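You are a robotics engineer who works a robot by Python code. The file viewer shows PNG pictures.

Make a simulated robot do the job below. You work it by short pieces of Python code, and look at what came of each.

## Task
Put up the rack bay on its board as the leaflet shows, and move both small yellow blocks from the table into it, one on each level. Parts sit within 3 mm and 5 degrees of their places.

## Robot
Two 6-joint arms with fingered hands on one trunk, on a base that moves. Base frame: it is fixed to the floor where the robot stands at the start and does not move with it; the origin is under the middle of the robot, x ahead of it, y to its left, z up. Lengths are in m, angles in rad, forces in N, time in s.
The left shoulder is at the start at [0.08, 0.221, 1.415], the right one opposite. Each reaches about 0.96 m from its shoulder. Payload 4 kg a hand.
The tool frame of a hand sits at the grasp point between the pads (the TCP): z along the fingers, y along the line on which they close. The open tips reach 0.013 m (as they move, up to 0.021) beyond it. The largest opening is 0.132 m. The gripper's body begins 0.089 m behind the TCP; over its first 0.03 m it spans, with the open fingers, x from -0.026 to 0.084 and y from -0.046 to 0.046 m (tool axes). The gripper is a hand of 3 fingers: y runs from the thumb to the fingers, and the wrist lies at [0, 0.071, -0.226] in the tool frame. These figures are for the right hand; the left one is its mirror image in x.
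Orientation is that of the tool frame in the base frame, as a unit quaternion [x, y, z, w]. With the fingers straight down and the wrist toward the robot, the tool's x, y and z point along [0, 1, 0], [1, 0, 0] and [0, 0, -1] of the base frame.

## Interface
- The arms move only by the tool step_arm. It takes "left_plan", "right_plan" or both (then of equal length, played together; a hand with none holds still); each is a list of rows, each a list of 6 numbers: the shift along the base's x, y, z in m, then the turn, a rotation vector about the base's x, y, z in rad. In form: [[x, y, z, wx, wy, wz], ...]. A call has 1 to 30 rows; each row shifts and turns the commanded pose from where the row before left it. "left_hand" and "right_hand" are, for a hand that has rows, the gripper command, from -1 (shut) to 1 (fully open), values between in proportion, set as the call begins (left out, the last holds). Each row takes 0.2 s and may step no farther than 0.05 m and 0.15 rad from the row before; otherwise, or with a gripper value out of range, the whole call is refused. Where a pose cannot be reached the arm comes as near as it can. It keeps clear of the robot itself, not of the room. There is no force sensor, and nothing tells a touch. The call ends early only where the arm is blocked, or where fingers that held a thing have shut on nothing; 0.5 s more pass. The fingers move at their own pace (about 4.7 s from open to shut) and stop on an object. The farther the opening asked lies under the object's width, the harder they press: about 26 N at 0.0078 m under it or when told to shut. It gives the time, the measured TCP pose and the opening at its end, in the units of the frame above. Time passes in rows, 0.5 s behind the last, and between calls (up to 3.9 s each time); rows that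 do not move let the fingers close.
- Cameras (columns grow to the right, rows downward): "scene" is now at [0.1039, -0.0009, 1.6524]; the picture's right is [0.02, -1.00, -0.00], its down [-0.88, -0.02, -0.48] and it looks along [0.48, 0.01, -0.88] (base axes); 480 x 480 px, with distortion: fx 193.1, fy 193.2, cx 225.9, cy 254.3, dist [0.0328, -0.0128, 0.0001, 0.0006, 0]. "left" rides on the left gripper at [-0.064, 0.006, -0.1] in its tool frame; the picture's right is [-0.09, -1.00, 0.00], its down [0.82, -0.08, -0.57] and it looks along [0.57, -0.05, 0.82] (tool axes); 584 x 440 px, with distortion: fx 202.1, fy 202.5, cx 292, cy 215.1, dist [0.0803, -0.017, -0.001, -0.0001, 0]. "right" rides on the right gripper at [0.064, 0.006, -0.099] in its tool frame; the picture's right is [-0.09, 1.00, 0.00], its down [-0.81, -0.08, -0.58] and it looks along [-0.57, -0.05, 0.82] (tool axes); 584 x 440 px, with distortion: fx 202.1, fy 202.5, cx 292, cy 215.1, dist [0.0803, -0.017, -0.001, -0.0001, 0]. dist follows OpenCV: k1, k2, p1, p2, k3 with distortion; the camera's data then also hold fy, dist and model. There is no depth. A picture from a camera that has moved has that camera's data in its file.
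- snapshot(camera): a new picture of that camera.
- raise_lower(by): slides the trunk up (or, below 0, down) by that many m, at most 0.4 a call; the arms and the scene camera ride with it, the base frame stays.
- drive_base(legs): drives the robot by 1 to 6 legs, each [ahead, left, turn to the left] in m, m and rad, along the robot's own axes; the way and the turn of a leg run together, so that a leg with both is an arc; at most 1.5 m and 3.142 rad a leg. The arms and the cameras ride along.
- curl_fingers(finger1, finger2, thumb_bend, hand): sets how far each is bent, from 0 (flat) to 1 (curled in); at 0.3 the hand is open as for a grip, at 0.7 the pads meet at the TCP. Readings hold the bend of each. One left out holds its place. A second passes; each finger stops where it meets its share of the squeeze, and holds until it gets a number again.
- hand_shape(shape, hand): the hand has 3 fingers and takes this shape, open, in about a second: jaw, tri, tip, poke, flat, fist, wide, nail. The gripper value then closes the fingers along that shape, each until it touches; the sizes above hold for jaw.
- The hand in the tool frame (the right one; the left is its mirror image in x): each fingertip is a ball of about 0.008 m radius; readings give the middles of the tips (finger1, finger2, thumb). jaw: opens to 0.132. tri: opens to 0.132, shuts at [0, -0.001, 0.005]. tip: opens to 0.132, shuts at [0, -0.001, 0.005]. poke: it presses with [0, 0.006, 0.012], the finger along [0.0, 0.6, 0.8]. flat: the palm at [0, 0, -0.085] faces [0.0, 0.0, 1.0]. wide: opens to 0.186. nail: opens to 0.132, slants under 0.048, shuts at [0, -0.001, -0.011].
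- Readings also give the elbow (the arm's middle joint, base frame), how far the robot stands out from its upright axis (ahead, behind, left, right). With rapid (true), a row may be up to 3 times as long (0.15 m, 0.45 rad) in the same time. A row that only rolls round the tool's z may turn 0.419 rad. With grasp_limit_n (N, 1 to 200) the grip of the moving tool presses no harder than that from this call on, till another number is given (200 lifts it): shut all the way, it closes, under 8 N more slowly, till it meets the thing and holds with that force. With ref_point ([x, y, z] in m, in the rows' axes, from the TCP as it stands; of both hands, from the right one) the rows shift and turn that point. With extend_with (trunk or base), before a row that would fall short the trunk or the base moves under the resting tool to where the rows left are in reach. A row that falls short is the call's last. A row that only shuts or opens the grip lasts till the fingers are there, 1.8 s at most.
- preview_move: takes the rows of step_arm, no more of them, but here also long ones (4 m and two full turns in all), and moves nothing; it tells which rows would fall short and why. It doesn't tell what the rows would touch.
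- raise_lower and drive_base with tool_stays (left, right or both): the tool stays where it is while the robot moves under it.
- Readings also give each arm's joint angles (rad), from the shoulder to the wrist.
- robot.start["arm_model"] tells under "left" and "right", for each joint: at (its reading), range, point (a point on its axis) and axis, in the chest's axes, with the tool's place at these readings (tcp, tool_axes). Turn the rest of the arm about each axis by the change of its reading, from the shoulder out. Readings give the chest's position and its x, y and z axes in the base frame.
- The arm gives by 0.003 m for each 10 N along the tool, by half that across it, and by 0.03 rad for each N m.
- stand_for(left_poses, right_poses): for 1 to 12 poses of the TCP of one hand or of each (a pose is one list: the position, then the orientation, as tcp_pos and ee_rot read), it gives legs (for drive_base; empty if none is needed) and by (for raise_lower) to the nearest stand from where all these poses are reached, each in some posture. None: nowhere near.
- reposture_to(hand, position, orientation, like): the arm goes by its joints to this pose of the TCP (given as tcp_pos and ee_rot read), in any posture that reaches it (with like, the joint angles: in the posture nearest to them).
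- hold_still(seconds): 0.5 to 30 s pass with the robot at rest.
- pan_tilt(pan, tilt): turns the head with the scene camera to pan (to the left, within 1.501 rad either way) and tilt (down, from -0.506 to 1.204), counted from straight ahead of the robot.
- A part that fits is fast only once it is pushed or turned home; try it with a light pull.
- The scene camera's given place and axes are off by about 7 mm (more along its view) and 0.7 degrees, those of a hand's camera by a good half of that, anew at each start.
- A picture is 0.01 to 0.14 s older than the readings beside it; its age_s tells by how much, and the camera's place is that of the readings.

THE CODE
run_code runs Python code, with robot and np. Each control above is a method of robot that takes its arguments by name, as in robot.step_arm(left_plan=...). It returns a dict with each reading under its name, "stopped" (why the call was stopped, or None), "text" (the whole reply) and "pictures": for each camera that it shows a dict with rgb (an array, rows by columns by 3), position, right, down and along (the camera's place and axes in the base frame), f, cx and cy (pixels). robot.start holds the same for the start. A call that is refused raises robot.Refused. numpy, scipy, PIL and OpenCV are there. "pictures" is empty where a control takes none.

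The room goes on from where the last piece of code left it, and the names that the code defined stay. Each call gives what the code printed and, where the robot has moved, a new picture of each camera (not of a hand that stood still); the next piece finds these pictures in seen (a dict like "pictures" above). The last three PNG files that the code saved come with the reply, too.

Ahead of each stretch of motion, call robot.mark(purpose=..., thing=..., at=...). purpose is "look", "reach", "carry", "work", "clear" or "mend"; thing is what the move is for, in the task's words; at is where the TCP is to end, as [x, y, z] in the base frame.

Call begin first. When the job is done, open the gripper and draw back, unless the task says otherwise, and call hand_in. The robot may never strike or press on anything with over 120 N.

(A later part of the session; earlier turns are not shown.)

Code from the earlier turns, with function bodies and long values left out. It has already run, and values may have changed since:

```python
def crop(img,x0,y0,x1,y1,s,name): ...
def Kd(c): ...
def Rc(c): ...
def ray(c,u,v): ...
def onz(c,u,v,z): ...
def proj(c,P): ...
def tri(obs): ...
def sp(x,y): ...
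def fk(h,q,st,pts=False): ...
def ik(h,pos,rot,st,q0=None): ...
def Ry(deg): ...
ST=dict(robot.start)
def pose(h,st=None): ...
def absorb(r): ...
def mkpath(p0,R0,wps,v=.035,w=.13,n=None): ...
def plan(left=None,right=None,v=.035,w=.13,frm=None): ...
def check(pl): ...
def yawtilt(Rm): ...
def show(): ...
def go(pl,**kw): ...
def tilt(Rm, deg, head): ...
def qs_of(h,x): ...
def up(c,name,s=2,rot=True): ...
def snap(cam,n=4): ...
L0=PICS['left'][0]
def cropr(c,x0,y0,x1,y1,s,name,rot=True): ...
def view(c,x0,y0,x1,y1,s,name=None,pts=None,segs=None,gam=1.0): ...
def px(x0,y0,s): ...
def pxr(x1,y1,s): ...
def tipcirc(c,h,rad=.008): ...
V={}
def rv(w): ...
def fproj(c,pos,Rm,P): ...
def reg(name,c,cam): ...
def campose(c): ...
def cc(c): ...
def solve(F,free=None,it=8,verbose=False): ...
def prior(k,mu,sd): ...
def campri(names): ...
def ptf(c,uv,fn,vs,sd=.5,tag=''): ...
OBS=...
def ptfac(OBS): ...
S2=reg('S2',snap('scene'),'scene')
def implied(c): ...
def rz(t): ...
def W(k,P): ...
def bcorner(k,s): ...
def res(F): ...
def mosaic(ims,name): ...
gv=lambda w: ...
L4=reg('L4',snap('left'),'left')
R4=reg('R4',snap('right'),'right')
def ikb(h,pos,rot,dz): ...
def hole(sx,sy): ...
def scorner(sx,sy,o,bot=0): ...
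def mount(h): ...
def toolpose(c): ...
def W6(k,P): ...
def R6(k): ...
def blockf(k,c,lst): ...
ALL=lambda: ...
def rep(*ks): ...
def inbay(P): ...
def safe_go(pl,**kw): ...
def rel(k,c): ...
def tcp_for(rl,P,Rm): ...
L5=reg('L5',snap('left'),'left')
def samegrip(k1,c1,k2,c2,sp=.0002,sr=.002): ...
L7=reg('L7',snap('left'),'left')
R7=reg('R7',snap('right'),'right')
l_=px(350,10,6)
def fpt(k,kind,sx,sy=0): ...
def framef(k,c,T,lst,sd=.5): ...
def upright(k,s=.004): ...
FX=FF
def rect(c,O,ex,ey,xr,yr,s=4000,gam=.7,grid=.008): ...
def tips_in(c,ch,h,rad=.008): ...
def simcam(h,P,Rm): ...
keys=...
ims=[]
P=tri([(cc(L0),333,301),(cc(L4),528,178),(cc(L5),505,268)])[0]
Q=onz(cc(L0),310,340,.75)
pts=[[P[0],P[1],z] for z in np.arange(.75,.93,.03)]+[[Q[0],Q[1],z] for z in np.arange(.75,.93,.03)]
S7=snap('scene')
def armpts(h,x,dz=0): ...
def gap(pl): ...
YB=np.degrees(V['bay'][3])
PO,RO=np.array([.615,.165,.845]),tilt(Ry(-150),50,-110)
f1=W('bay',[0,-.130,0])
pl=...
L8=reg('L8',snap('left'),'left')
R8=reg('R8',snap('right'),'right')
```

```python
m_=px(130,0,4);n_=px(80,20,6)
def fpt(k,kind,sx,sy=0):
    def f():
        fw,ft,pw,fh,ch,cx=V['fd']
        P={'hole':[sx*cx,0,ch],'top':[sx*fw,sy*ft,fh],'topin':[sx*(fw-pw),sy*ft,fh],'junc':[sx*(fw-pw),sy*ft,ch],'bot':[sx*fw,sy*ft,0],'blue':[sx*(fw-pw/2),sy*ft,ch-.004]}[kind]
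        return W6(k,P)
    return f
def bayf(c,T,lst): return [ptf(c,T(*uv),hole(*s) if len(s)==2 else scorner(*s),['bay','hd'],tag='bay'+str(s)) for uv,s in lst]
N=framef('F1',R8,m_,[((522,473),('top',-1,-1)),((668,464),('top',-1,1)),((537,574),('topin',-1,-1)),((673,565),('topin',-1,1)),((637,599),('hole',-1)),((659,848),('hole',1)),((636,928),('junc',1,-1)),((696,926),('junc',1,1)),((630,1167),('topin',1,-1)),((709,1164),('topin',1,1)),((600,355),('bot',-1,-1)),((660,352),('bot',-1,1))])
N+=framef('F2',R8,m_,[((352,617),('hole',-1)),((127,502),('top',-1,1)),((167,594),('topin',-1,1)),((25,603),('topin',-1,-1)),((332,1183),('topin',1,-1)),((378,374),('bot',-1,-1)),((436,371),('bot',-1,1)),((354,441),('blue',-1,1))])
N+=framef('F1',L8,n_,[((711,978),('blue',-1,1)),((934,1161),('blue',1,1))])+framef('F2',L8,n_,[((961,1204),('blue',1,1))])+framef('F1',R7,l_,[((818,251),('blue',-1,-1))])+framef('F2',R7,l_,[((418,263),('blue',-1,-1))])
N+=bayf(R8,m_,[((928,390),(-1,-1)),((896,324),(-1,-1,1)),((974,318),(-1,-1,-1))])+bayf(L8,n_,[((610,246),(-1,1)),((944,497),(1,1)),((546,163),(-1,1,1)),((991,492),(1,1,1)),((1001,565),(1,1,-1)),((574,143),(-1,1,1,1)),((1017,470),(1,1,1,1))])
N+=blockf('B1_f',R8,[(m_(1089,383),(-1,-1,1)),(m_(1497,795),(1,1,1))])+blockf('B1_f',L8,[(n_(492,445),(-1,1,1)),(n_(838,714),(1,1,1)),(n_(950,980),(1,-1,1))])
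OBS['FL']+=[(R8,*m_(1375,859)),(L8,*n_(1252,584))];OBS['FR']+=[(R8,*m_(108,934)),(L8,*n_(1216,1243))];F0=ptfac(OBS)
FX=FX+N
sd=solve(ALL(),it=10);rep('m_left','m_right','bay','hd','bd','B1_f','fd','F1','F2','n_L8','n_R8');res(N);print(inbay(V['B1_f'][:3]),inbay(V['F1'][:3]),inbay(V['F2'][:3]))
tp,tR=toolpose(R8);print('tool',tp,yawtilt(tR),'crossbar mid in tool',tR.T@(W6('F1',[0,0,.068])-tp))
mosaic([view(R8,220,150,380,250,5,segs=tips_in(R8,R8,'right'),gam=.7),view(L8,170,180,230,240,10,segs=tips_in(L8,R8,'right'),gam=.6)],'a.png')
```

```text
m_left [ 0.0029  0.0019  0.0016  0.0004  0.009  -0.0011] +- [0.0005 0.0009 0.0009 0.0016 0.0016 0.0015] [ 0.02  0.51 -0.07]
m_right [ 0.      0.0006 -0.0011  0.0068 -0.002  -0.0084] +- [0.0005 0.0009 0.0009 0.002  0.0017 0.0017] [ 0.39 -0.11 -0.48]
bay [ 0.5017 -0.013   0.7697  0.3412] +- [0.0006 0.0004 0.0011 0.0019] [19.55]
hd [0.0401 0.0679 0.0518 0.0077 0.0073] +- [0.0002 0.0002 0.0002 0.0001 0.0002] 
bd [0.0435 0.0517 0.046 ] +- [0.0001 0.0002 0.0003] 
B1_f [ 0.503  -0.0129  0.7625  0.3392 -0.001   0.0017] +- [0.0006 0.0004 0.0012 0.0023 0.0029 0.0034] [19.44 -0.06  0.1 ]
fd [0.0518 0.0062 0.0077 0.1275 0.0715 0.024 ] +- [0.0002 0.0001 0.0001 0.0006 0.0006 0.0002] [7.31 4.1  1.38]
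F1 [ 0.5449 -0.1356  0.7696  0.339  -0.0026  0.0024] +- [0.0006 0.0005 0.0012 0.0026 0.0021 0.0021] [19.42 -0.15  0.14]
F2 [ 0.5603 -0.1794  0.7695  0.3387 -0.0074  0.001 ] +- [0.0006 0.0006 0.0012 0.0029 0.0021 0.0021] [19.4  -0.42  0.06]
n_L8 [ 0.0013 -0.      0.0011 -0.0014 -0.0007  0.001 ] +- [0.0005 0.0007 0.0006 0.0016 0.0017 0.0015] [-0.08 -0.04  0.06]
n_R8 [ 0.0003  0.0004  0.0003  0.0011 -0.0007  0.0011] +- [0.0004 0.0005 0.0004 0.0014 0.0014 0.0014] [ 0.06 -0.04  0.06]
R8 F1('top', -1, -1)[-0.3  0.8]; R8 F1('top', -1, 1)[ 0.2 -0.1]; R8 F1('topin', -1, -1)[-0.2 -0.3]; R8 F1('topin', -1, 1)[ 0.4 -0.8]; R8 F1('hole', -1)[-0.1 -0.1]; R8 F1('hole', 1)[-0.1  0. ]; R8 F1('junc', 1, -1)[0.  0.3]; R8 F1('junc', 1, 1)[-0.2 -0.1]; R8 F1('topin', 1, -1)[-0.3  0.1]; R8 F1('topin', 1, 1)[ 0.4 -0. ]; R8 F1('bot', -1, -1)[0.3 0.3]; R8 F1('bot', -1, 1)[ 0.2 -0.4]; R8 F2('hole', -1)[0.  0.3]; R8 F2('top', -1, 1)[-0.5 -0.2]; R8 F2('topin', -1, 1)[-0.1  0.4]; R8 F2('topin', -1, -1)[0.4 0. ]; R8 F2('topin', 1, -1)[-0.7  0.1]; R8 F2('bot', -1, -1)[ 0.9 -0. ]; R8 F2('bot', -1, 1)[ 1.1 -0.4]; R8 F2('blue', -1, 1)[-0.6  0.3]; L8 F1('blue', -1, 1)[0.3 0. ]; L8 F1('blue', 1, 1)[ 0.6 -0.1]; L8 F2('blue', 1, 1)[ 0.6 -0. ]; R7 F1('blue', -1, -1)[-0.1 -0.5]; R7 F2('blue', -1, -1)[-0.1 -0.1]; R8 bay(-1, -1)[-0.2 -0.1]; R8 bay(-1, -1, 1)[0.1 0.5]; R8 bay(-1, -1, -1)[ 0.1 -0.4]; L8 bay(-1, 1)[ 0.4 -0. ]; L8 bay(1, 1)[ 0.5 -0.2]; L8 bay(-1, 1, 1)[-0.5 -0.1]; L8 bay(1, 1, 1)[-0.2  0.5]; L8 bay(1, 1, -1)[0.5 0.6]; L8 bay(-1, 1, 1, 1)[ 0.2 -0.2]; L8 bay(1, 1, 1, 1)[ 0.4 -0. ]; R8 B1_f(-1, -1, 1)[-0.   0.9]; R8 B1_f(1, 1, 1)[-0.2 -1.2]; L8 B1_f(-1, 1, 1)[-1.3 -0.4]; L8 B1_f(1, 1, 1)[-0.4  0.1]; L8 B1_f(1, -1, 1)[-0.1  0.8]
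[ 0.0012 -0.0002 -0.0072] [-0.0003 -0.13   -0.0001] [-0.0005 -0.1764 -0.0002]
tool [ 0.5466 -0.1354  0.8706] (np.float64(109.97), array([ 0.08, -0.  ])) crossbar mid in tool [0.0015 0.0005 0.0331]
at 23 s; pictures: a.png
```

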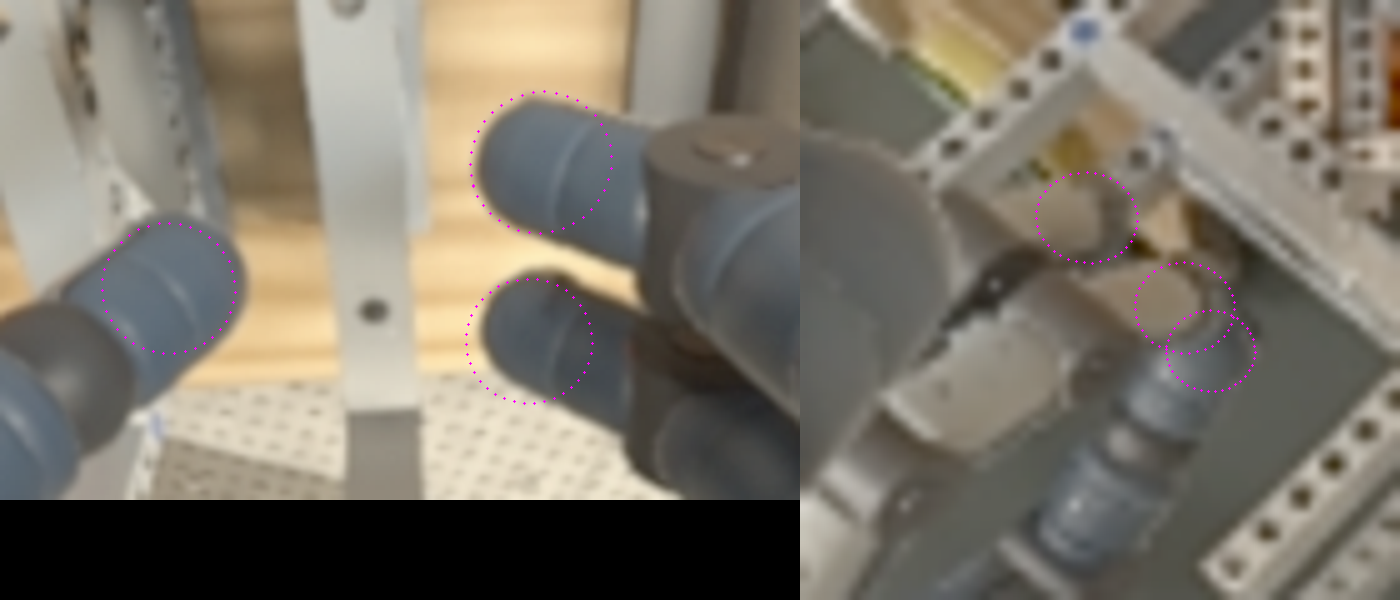

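```python
def frm(c): return {c['cam']:toolpose(c)}
g=W6('F1',[0,0,.068])+[0,0,.0047]
safe_go(plan(right=[(g,Ry(YB+90))],v=.014,frm=frm(R8)),right_hand=gv(.023))
r=absorb(robot.step_arm(right_plan=[[0]*6],right_hand=-1,grasp_limit_n=200));show();print(ST['right_fingertips'])
L9=reg('L9',snap('left'),'left');R9=reg('R9',snap('right'),'right');print(implied(L9),implied(R9))
view(R9,200,60,400,380,5,'a.png',gam=.8);view(L9,160,160,280,250,10,'b.png',gam=.7)
```

```text
left [0.6157 0.1657 0.846 ] (np.float64(-162.13), array([-14.76, -41.15])) 0.1208 [0.34, 0.34, 0.34]
right [ 0.5456 -0.1353  0.8443] (np.float64(109.23), array([ 0.02, -0.11])) 0.0219 [0.63, 0.64, 0.64]
t 23.7 stopped None chest [0.004, 0.0002, 1.464]
left [0.6156 0.1657 0.8459] (np.float64(-162.13), array([-14.76, -41.15])) 0.1208 [0.34, 0.34, 0.34]
right [ 0.5456 -0.1352  0.8442] (np.float64(109.23), array([ 0.02, -0.11])) 0.0087 [0.68, 0.68, 0.68]
t 25.6 stopped None chest [0.004, 0.0003, 1.464]
[[0.0116, 0.0121, 0.0051], [-0.0124, 0.0122, 0.0052], [-0.0003, -0.0117, 0.0027]]
(array([-0.0661,  0.0073, -0.0995]), array([-0.462 ,  0.5059, -1.6062]), array([-0.0038,  0.0018,  0.0011])) (array([ 0.0651,  0.0068, -0.0994]), array([-0.4638, -0.5057,  1.6058]), array([-0.0033,  0.0014,  0.0002]))
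at 26 s; pictures: scene, right, a.png, b.png
```

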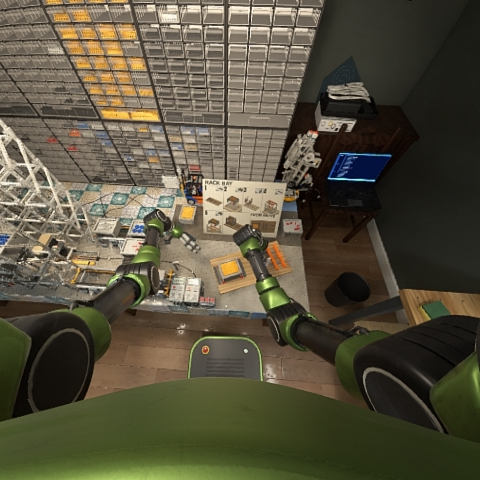

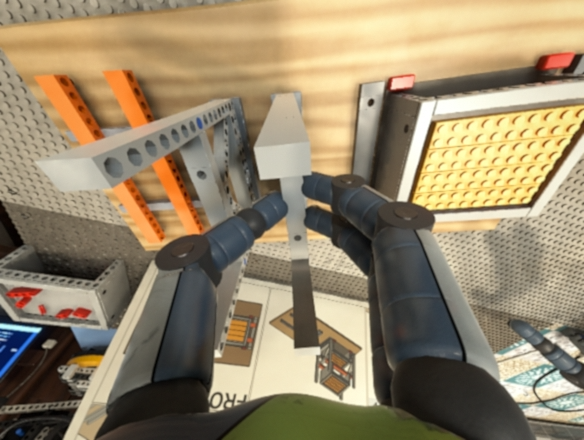

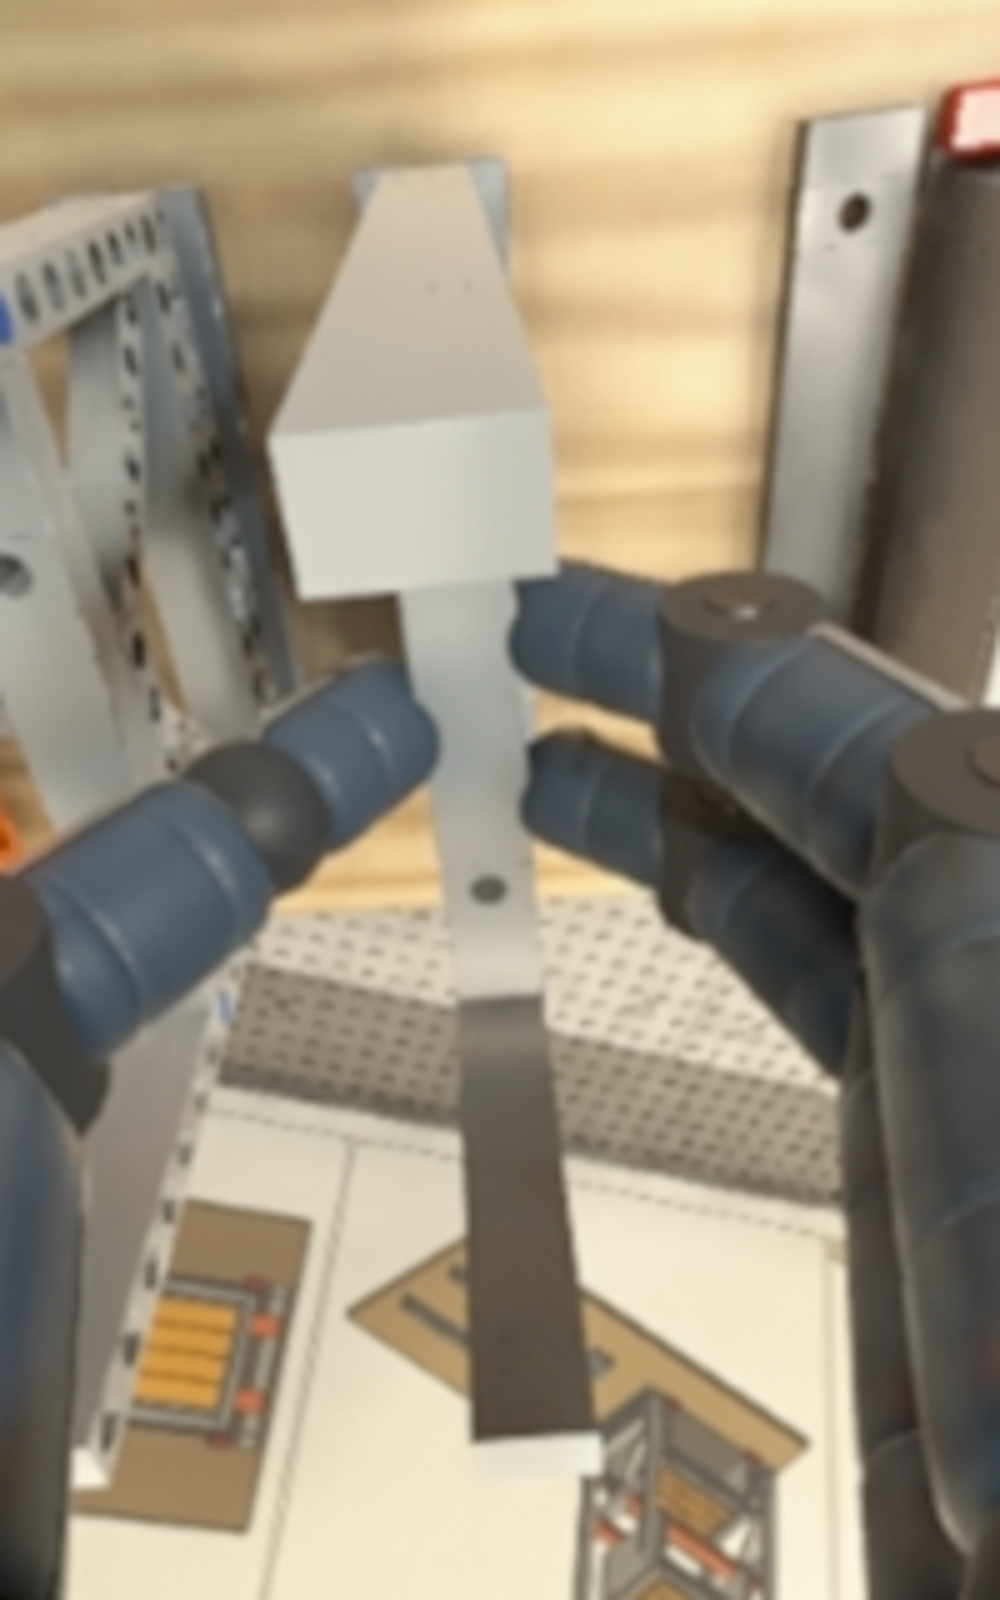

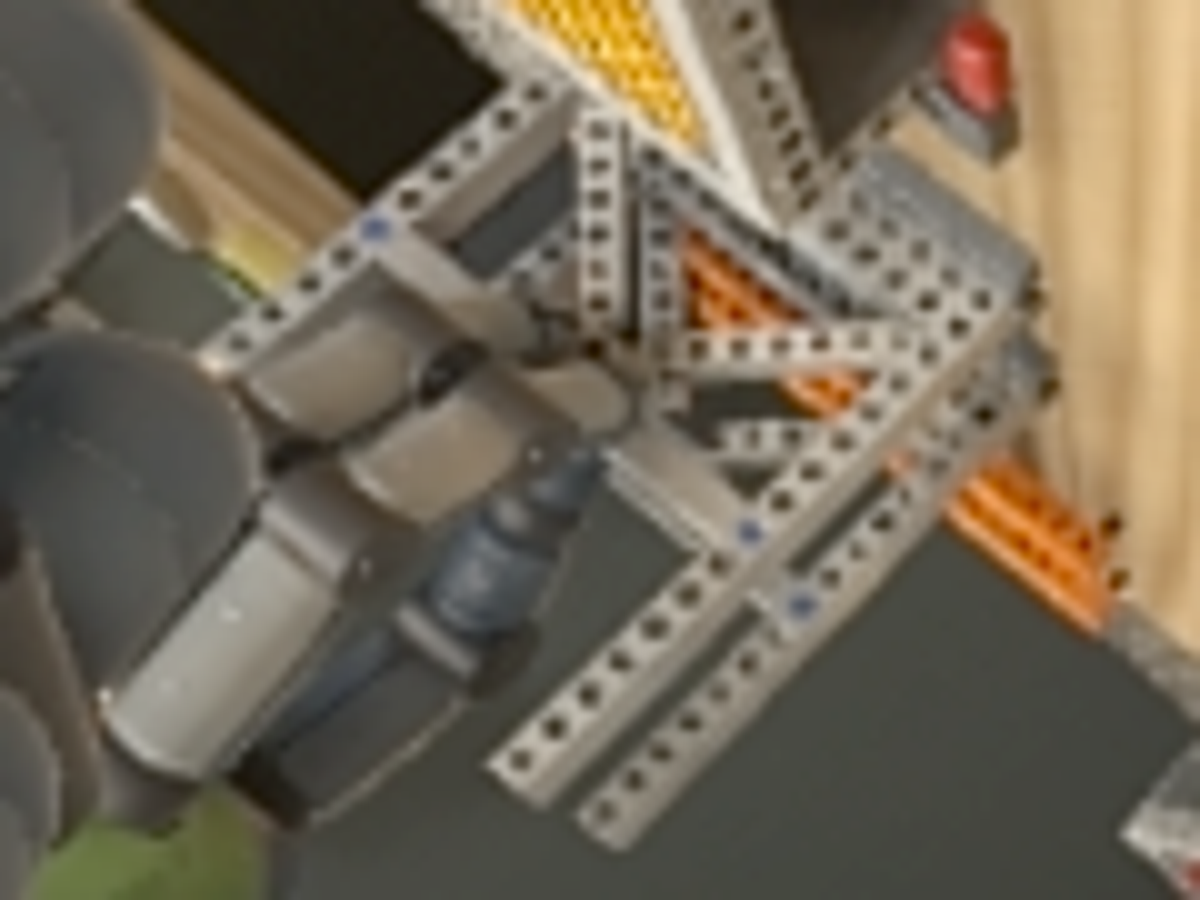

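```python
tgtL=W('bay',[0,.068,0])
robot.mark(purpose='carry',thing='first upright frame of the rack bay',at=[float(tgtL[0]),float(tgtL[1]),.8435])
r=absorb(robot.step_arm(right_plan=[[0,0,z,0,0,0] for z in(.004,.008,.014,.018,.014)]));show();print(ST['right_fingertips'])
L10=reg('L10',snap('left'),'left');R10=reg('R10',snap('right'),'right');print(implied(L10),implied(R10))
view(R10,200,60,400,380,5,'a.png',gam=.8);view(L10,150,160,270,270,10,'b.png',gam=.7)
```

```text
left [0.6156 0.1657 0.846 ] (np.float64(-162.13), array([-14.76, -41.15])) 0.1208 [0.34, 0.34, 0.34]
right [ 0.5437 -0.1339  0.9021] (np.float64(109.23), array([ 0.02, -0.11])) 0.0088 [0.68, 0.68, 0.68]
t 27.1 stopped None chest [0.004, 0.0003, 1.464]
[[0.0116, 0.0121, 0.0051], [-0.0124, 0.0122, 0.0052], [-0.0003, -0.0117, 0.0027]]
(array([-0.0661,  0.0073, -0.0995]), array([-0.462 ,  0.5058, -1.6062]), array([-0.0038,  0.0018,  0.001 ])) (array([ 0.0642,  0.0049, -0.0986]), array([-0.464 , -0.5082,  1.6047]), array([-0.0015,  0.0001,  0.0008]))
at 27 s; pictures: scene, right, a.png, b.png
```

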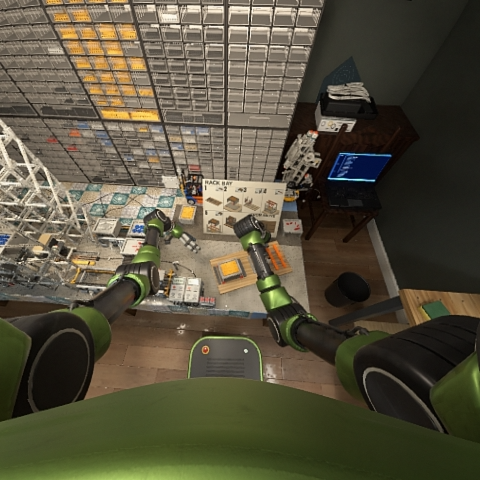

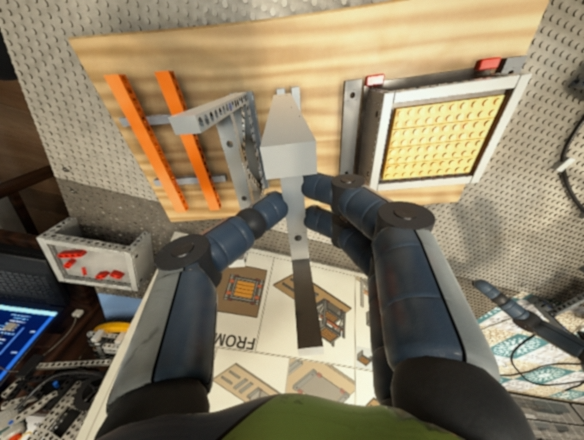

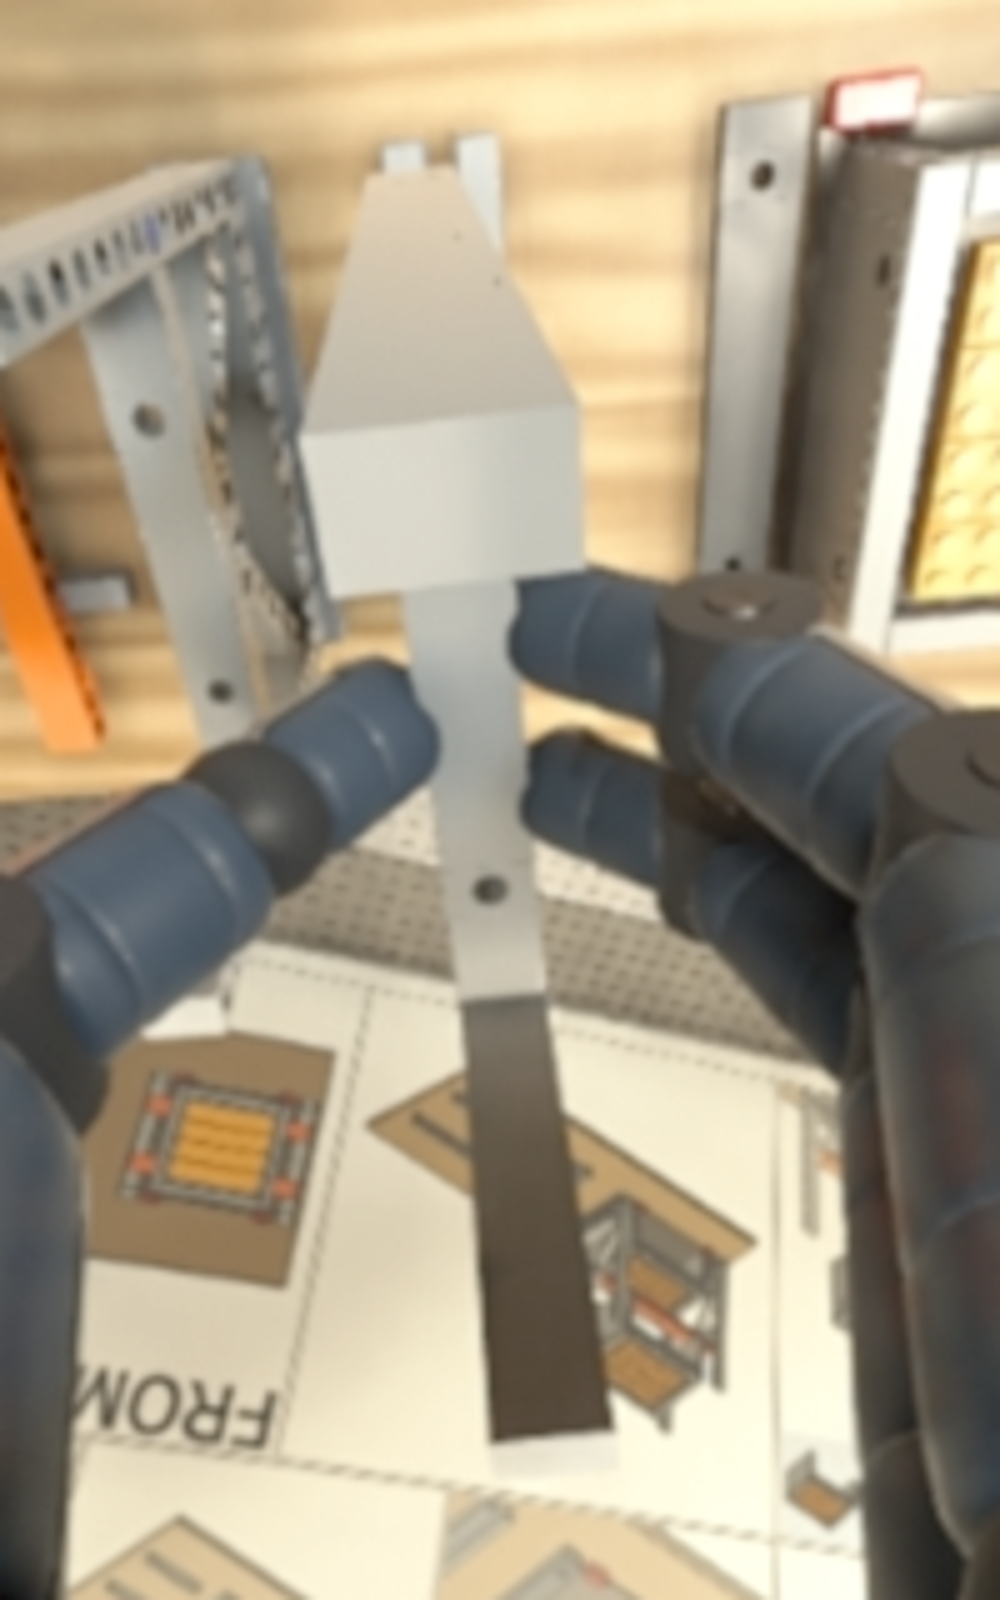

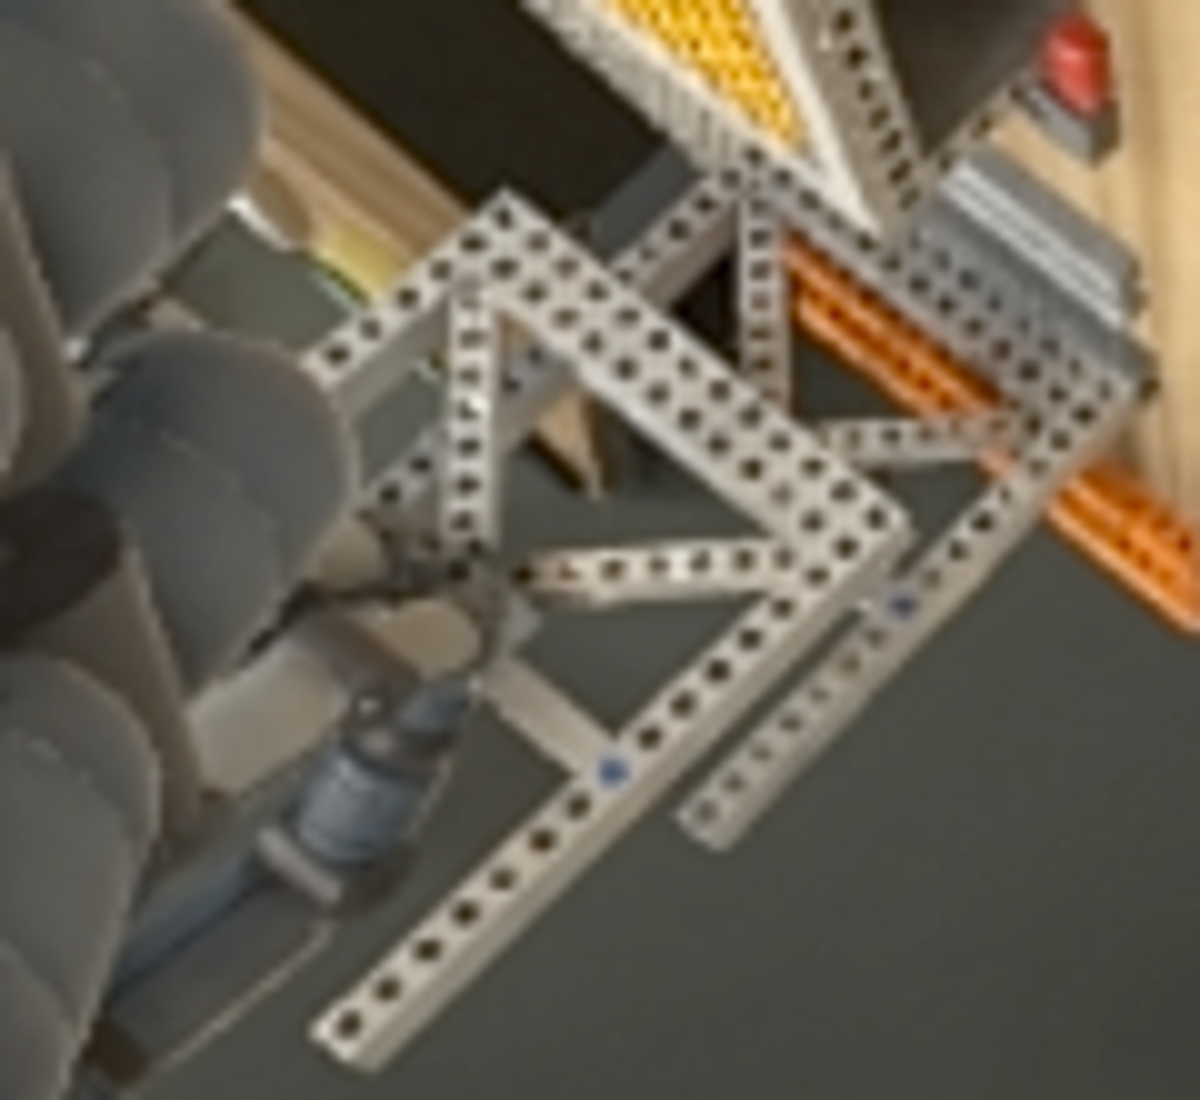

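```python
def fpt(k,kind,sx,sy=0,z=0):
    def f():
        fw,ft,pw,fh,ch,cx=V['fd']
        P={'hole':[sx*cx,0,ch],'top':[sx*fw,sy*ft,fh],'topin':[sx*(fw-pw),sy*ft,fh],'junc':[sx*(fw-pw),sy*ft,ch],'bot':[sx*fw,sy*ft,0],'blue':[sx*.048,sy*ft,.068],'side':[sx,sy*ft,z]}[kind]
        return W6(k,P)
    return f
FX+=[prior('fd',[.052,.006,.008,.128,.072,.024],[.0003,.0005,.0005,.0003,.0003,.0001]),prior('hd',[.04,.068,.052,.008,.008],[.0001,.0001,.0005,.0005,.001])]
o_=px(200,60,5);q_=px(150,160,10)
V['F1_10']=V['F1']+[0,0,.058,0,0,0]
N=framef('F1_10',R10,o_,[((301,436),('top',-1,-1)),((577,402),('top',-1,1)),((332,599),('topin',-1,-1)),((585,570),('topin',-1,1)),((490,890),('hole',1)),((463,1002),('junc',1,-1)),((547,995),('junc',1,1)),((493,1443),('topin',1,-1)),((614,1432),('topin',1,1)),((367,176),('bot',-1,-1)),((455,168),('bot',-1,1))])
N+=framef('F1_10',L8,q_,[((503,215),('side',-.048,1,.004)),((877,517),('side',.048,1,.004)),((348,1024),('side',.048,1,.124)),((612,771),('blue',1,1))])
N+=bayf(R10,o_,[((763,175),(-1,-1)),((728,105),(-1,-1,1)),((810,95),(-1,-1,-1))])+framef('F2',R10,o_,[((149,419),('hole',-1)),((221,691),('hole',1))])
FX+=N
sd=solve(ALL(),it=8);rep('bay','hd','fd','F1_10','n_R10');res(N)
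rlF=rel('F1_10',R10);print(rlF,toolpose(R10)[0],yawtilt(toolpose(R10)[1]))
tp,tR=tcp_for(rlF,W('bay',[0,.068,0]),rz(V['bay'][3]));print(tp,yawtilt(tR))
rect(dict(L8,rgb=L10['rgb']),W6('F1_10',[0,0,0]),R6('F1_10')[:,0],R6('F1_10')[:,2],(-.06,.06),(-.02,.03),s=8000,gam=.45).save('a.png')
```

```text
bay [ 0.5016 -0.0131  0.7699  0.3408] +- [0.0005 0.0003 0.0011 0.0017] [19.52]
hd [0.0401 0.068  0.0517 0.0077 0.0073] +- [0.0001 0.0001 0.0001 0.0001 0.0002] 
fd [0.0518 0.0062 0.0077 0.1279 0.0719 0.024 ] +- [0.0001 0.     0.0001 0.0002 0.0002 0.0001] [7.33 4.12 1.38]
F1_10 [ 0.5456 -0.1372  0.8294  0.352  -0.0538 -0.0236] +- [0.0006 0.0005 0.0012 0.0029 0.0029 0.0027] [20.17 -3.08 -1.35]
n_R10 [ 0.0001  0.0002  0.0004  0.0002 -0.0007  0.0001] +- [0.0004 0.0005 0.0005 0.0018 0.0017 0.0018] [ 0.01 -0.04  0.01]
R10 F1_10('top', -1, -1)[-0.1  0. ]; R10 F1_10('top', -1, 1)[0.3 0.1]; R10 F1_10('topin', -1, -1)[-0. -0.]; R10 F1_10('topin', -1, 1)[-0.2 -0.1]; R10 F1_10('hole', 1)[0.4 0.1]; R10 F1_10('junc', 1, -1)[-0.4 -0.1]; R10 F1_10('junc', 1, 1)[-0.1 -0.6]; R10 F1_10('topin', 1, -1)[-0.6  0.3]; R10 F1_10('topin', 1, 1)[ 0.9 -0.1]; R10 F1_10('bot', -1, -1)[0.5 0.2]; R10 F1_10('bot', -1, 1)[-0.3 -0.3]; L8 F1_10('side', -0.048, 1, 0.004)[0.7 0.3]; L8 F1_10('side', 0.048, 1, 0.004)[0.1 0.2]; L8 F1_10('side', 0.048, 1, 0.124)[0.  0.2]; L8 F1_10('blue', 1, 1)[0.2 0.2]; R10 bay(-1, -1)[-0.1  0.1]; R10 bay(-1, -1, 1)[-0.2  0.2]; R10 bay(-1, -1, -1)[ 0.3 -0. ]; R10 F2('hole', -1)[-0.1  0.3]; R10 F2('hole', 1)[-0.  0.]
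(array([ 0.0003, -0.0019,  0.0714]), array([[-0.9999,  0.0131,  0.0027],
       [ 0.0132,  0.9983,  0.0573],
       [-0.0019,  0.0573, -0.9984]])) [ 0.5451 -0.1353  0.9008] (np.float64(109.42), array([ 0.12, -0.03]))
[0.4801 0.049  0.8413] (np.float64(108.77), array([-1.2 ,  3.06]))
at 27 s; pictures: a.png
```

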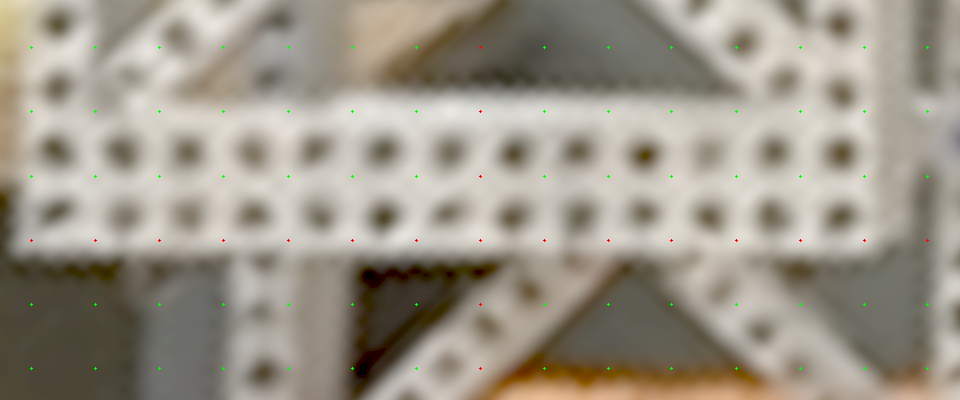

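```python
ey=rz(V['bay'][3])[:,1];ex=rz(V['bay'][3])[:,0]
pl=plan(right=[(tp-.03*ey+[0,0,.061],tR),(tp+[0,0,.052],tR),(tp+[0,0,.012],tR)],v=.028,frm=frm(R10))
check(pl)
safe_go(pl)
L11=reg('L11',snap('left'),'left');R11=reg('R11',snap('right'),'right');print(implied(L11),implied(R11))
mosaic([view(R11,200,60,400,380,5,gam=.8),view(R11,70,60,200,280,5,gam=.8)],'a.png');view(L11,120,20,270,150,10,'b.png',gam=.7)
```

```text
right 10 min [-0.7   0.23  0.    1.23 -0.7  -1.89 -1.68] max [-0.33  0.33  0.    1.5  -0.6  -1.69 -1.26] end [-0.7   0.33  0.    1.23 -0.6  -1.79 -1.26]
every row is in reach
right fingertips at the last pose, as now bent (base frame): [[0.465, 0.057, 0.849], [0.487, 0.065, 0.849], [0.484, 0.039, 0.85]]
left [0.6156 0.1661 0.846 ] (np.float64(-162.13), array([-14.76, -41.15])) 0.1208 [0.34, 0.34, 0.34]
right [0.4801 0.05   0.8531] (np.float64(108.76), array([-1.43,  3.02])) 0.009 [0.68, 0.68, 0.68]
t 29.7 stopped None chest [0.0045, 0.0013, 1.4642]
(array([-0.0662,  0.0072, -0.0994]), array([-0.4623,  0.506 , -1.6059]), array([-0.0032,  0.0021,  0.0012])) (array([ 0.0654,  0.0065, -0.1004]), array([-0.4635, -0.5076,  1.609 ]), array([-0.0018,  0.0013,  0.0009]))
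at 30 s; pictures: scene, right, a.png, b.png
```

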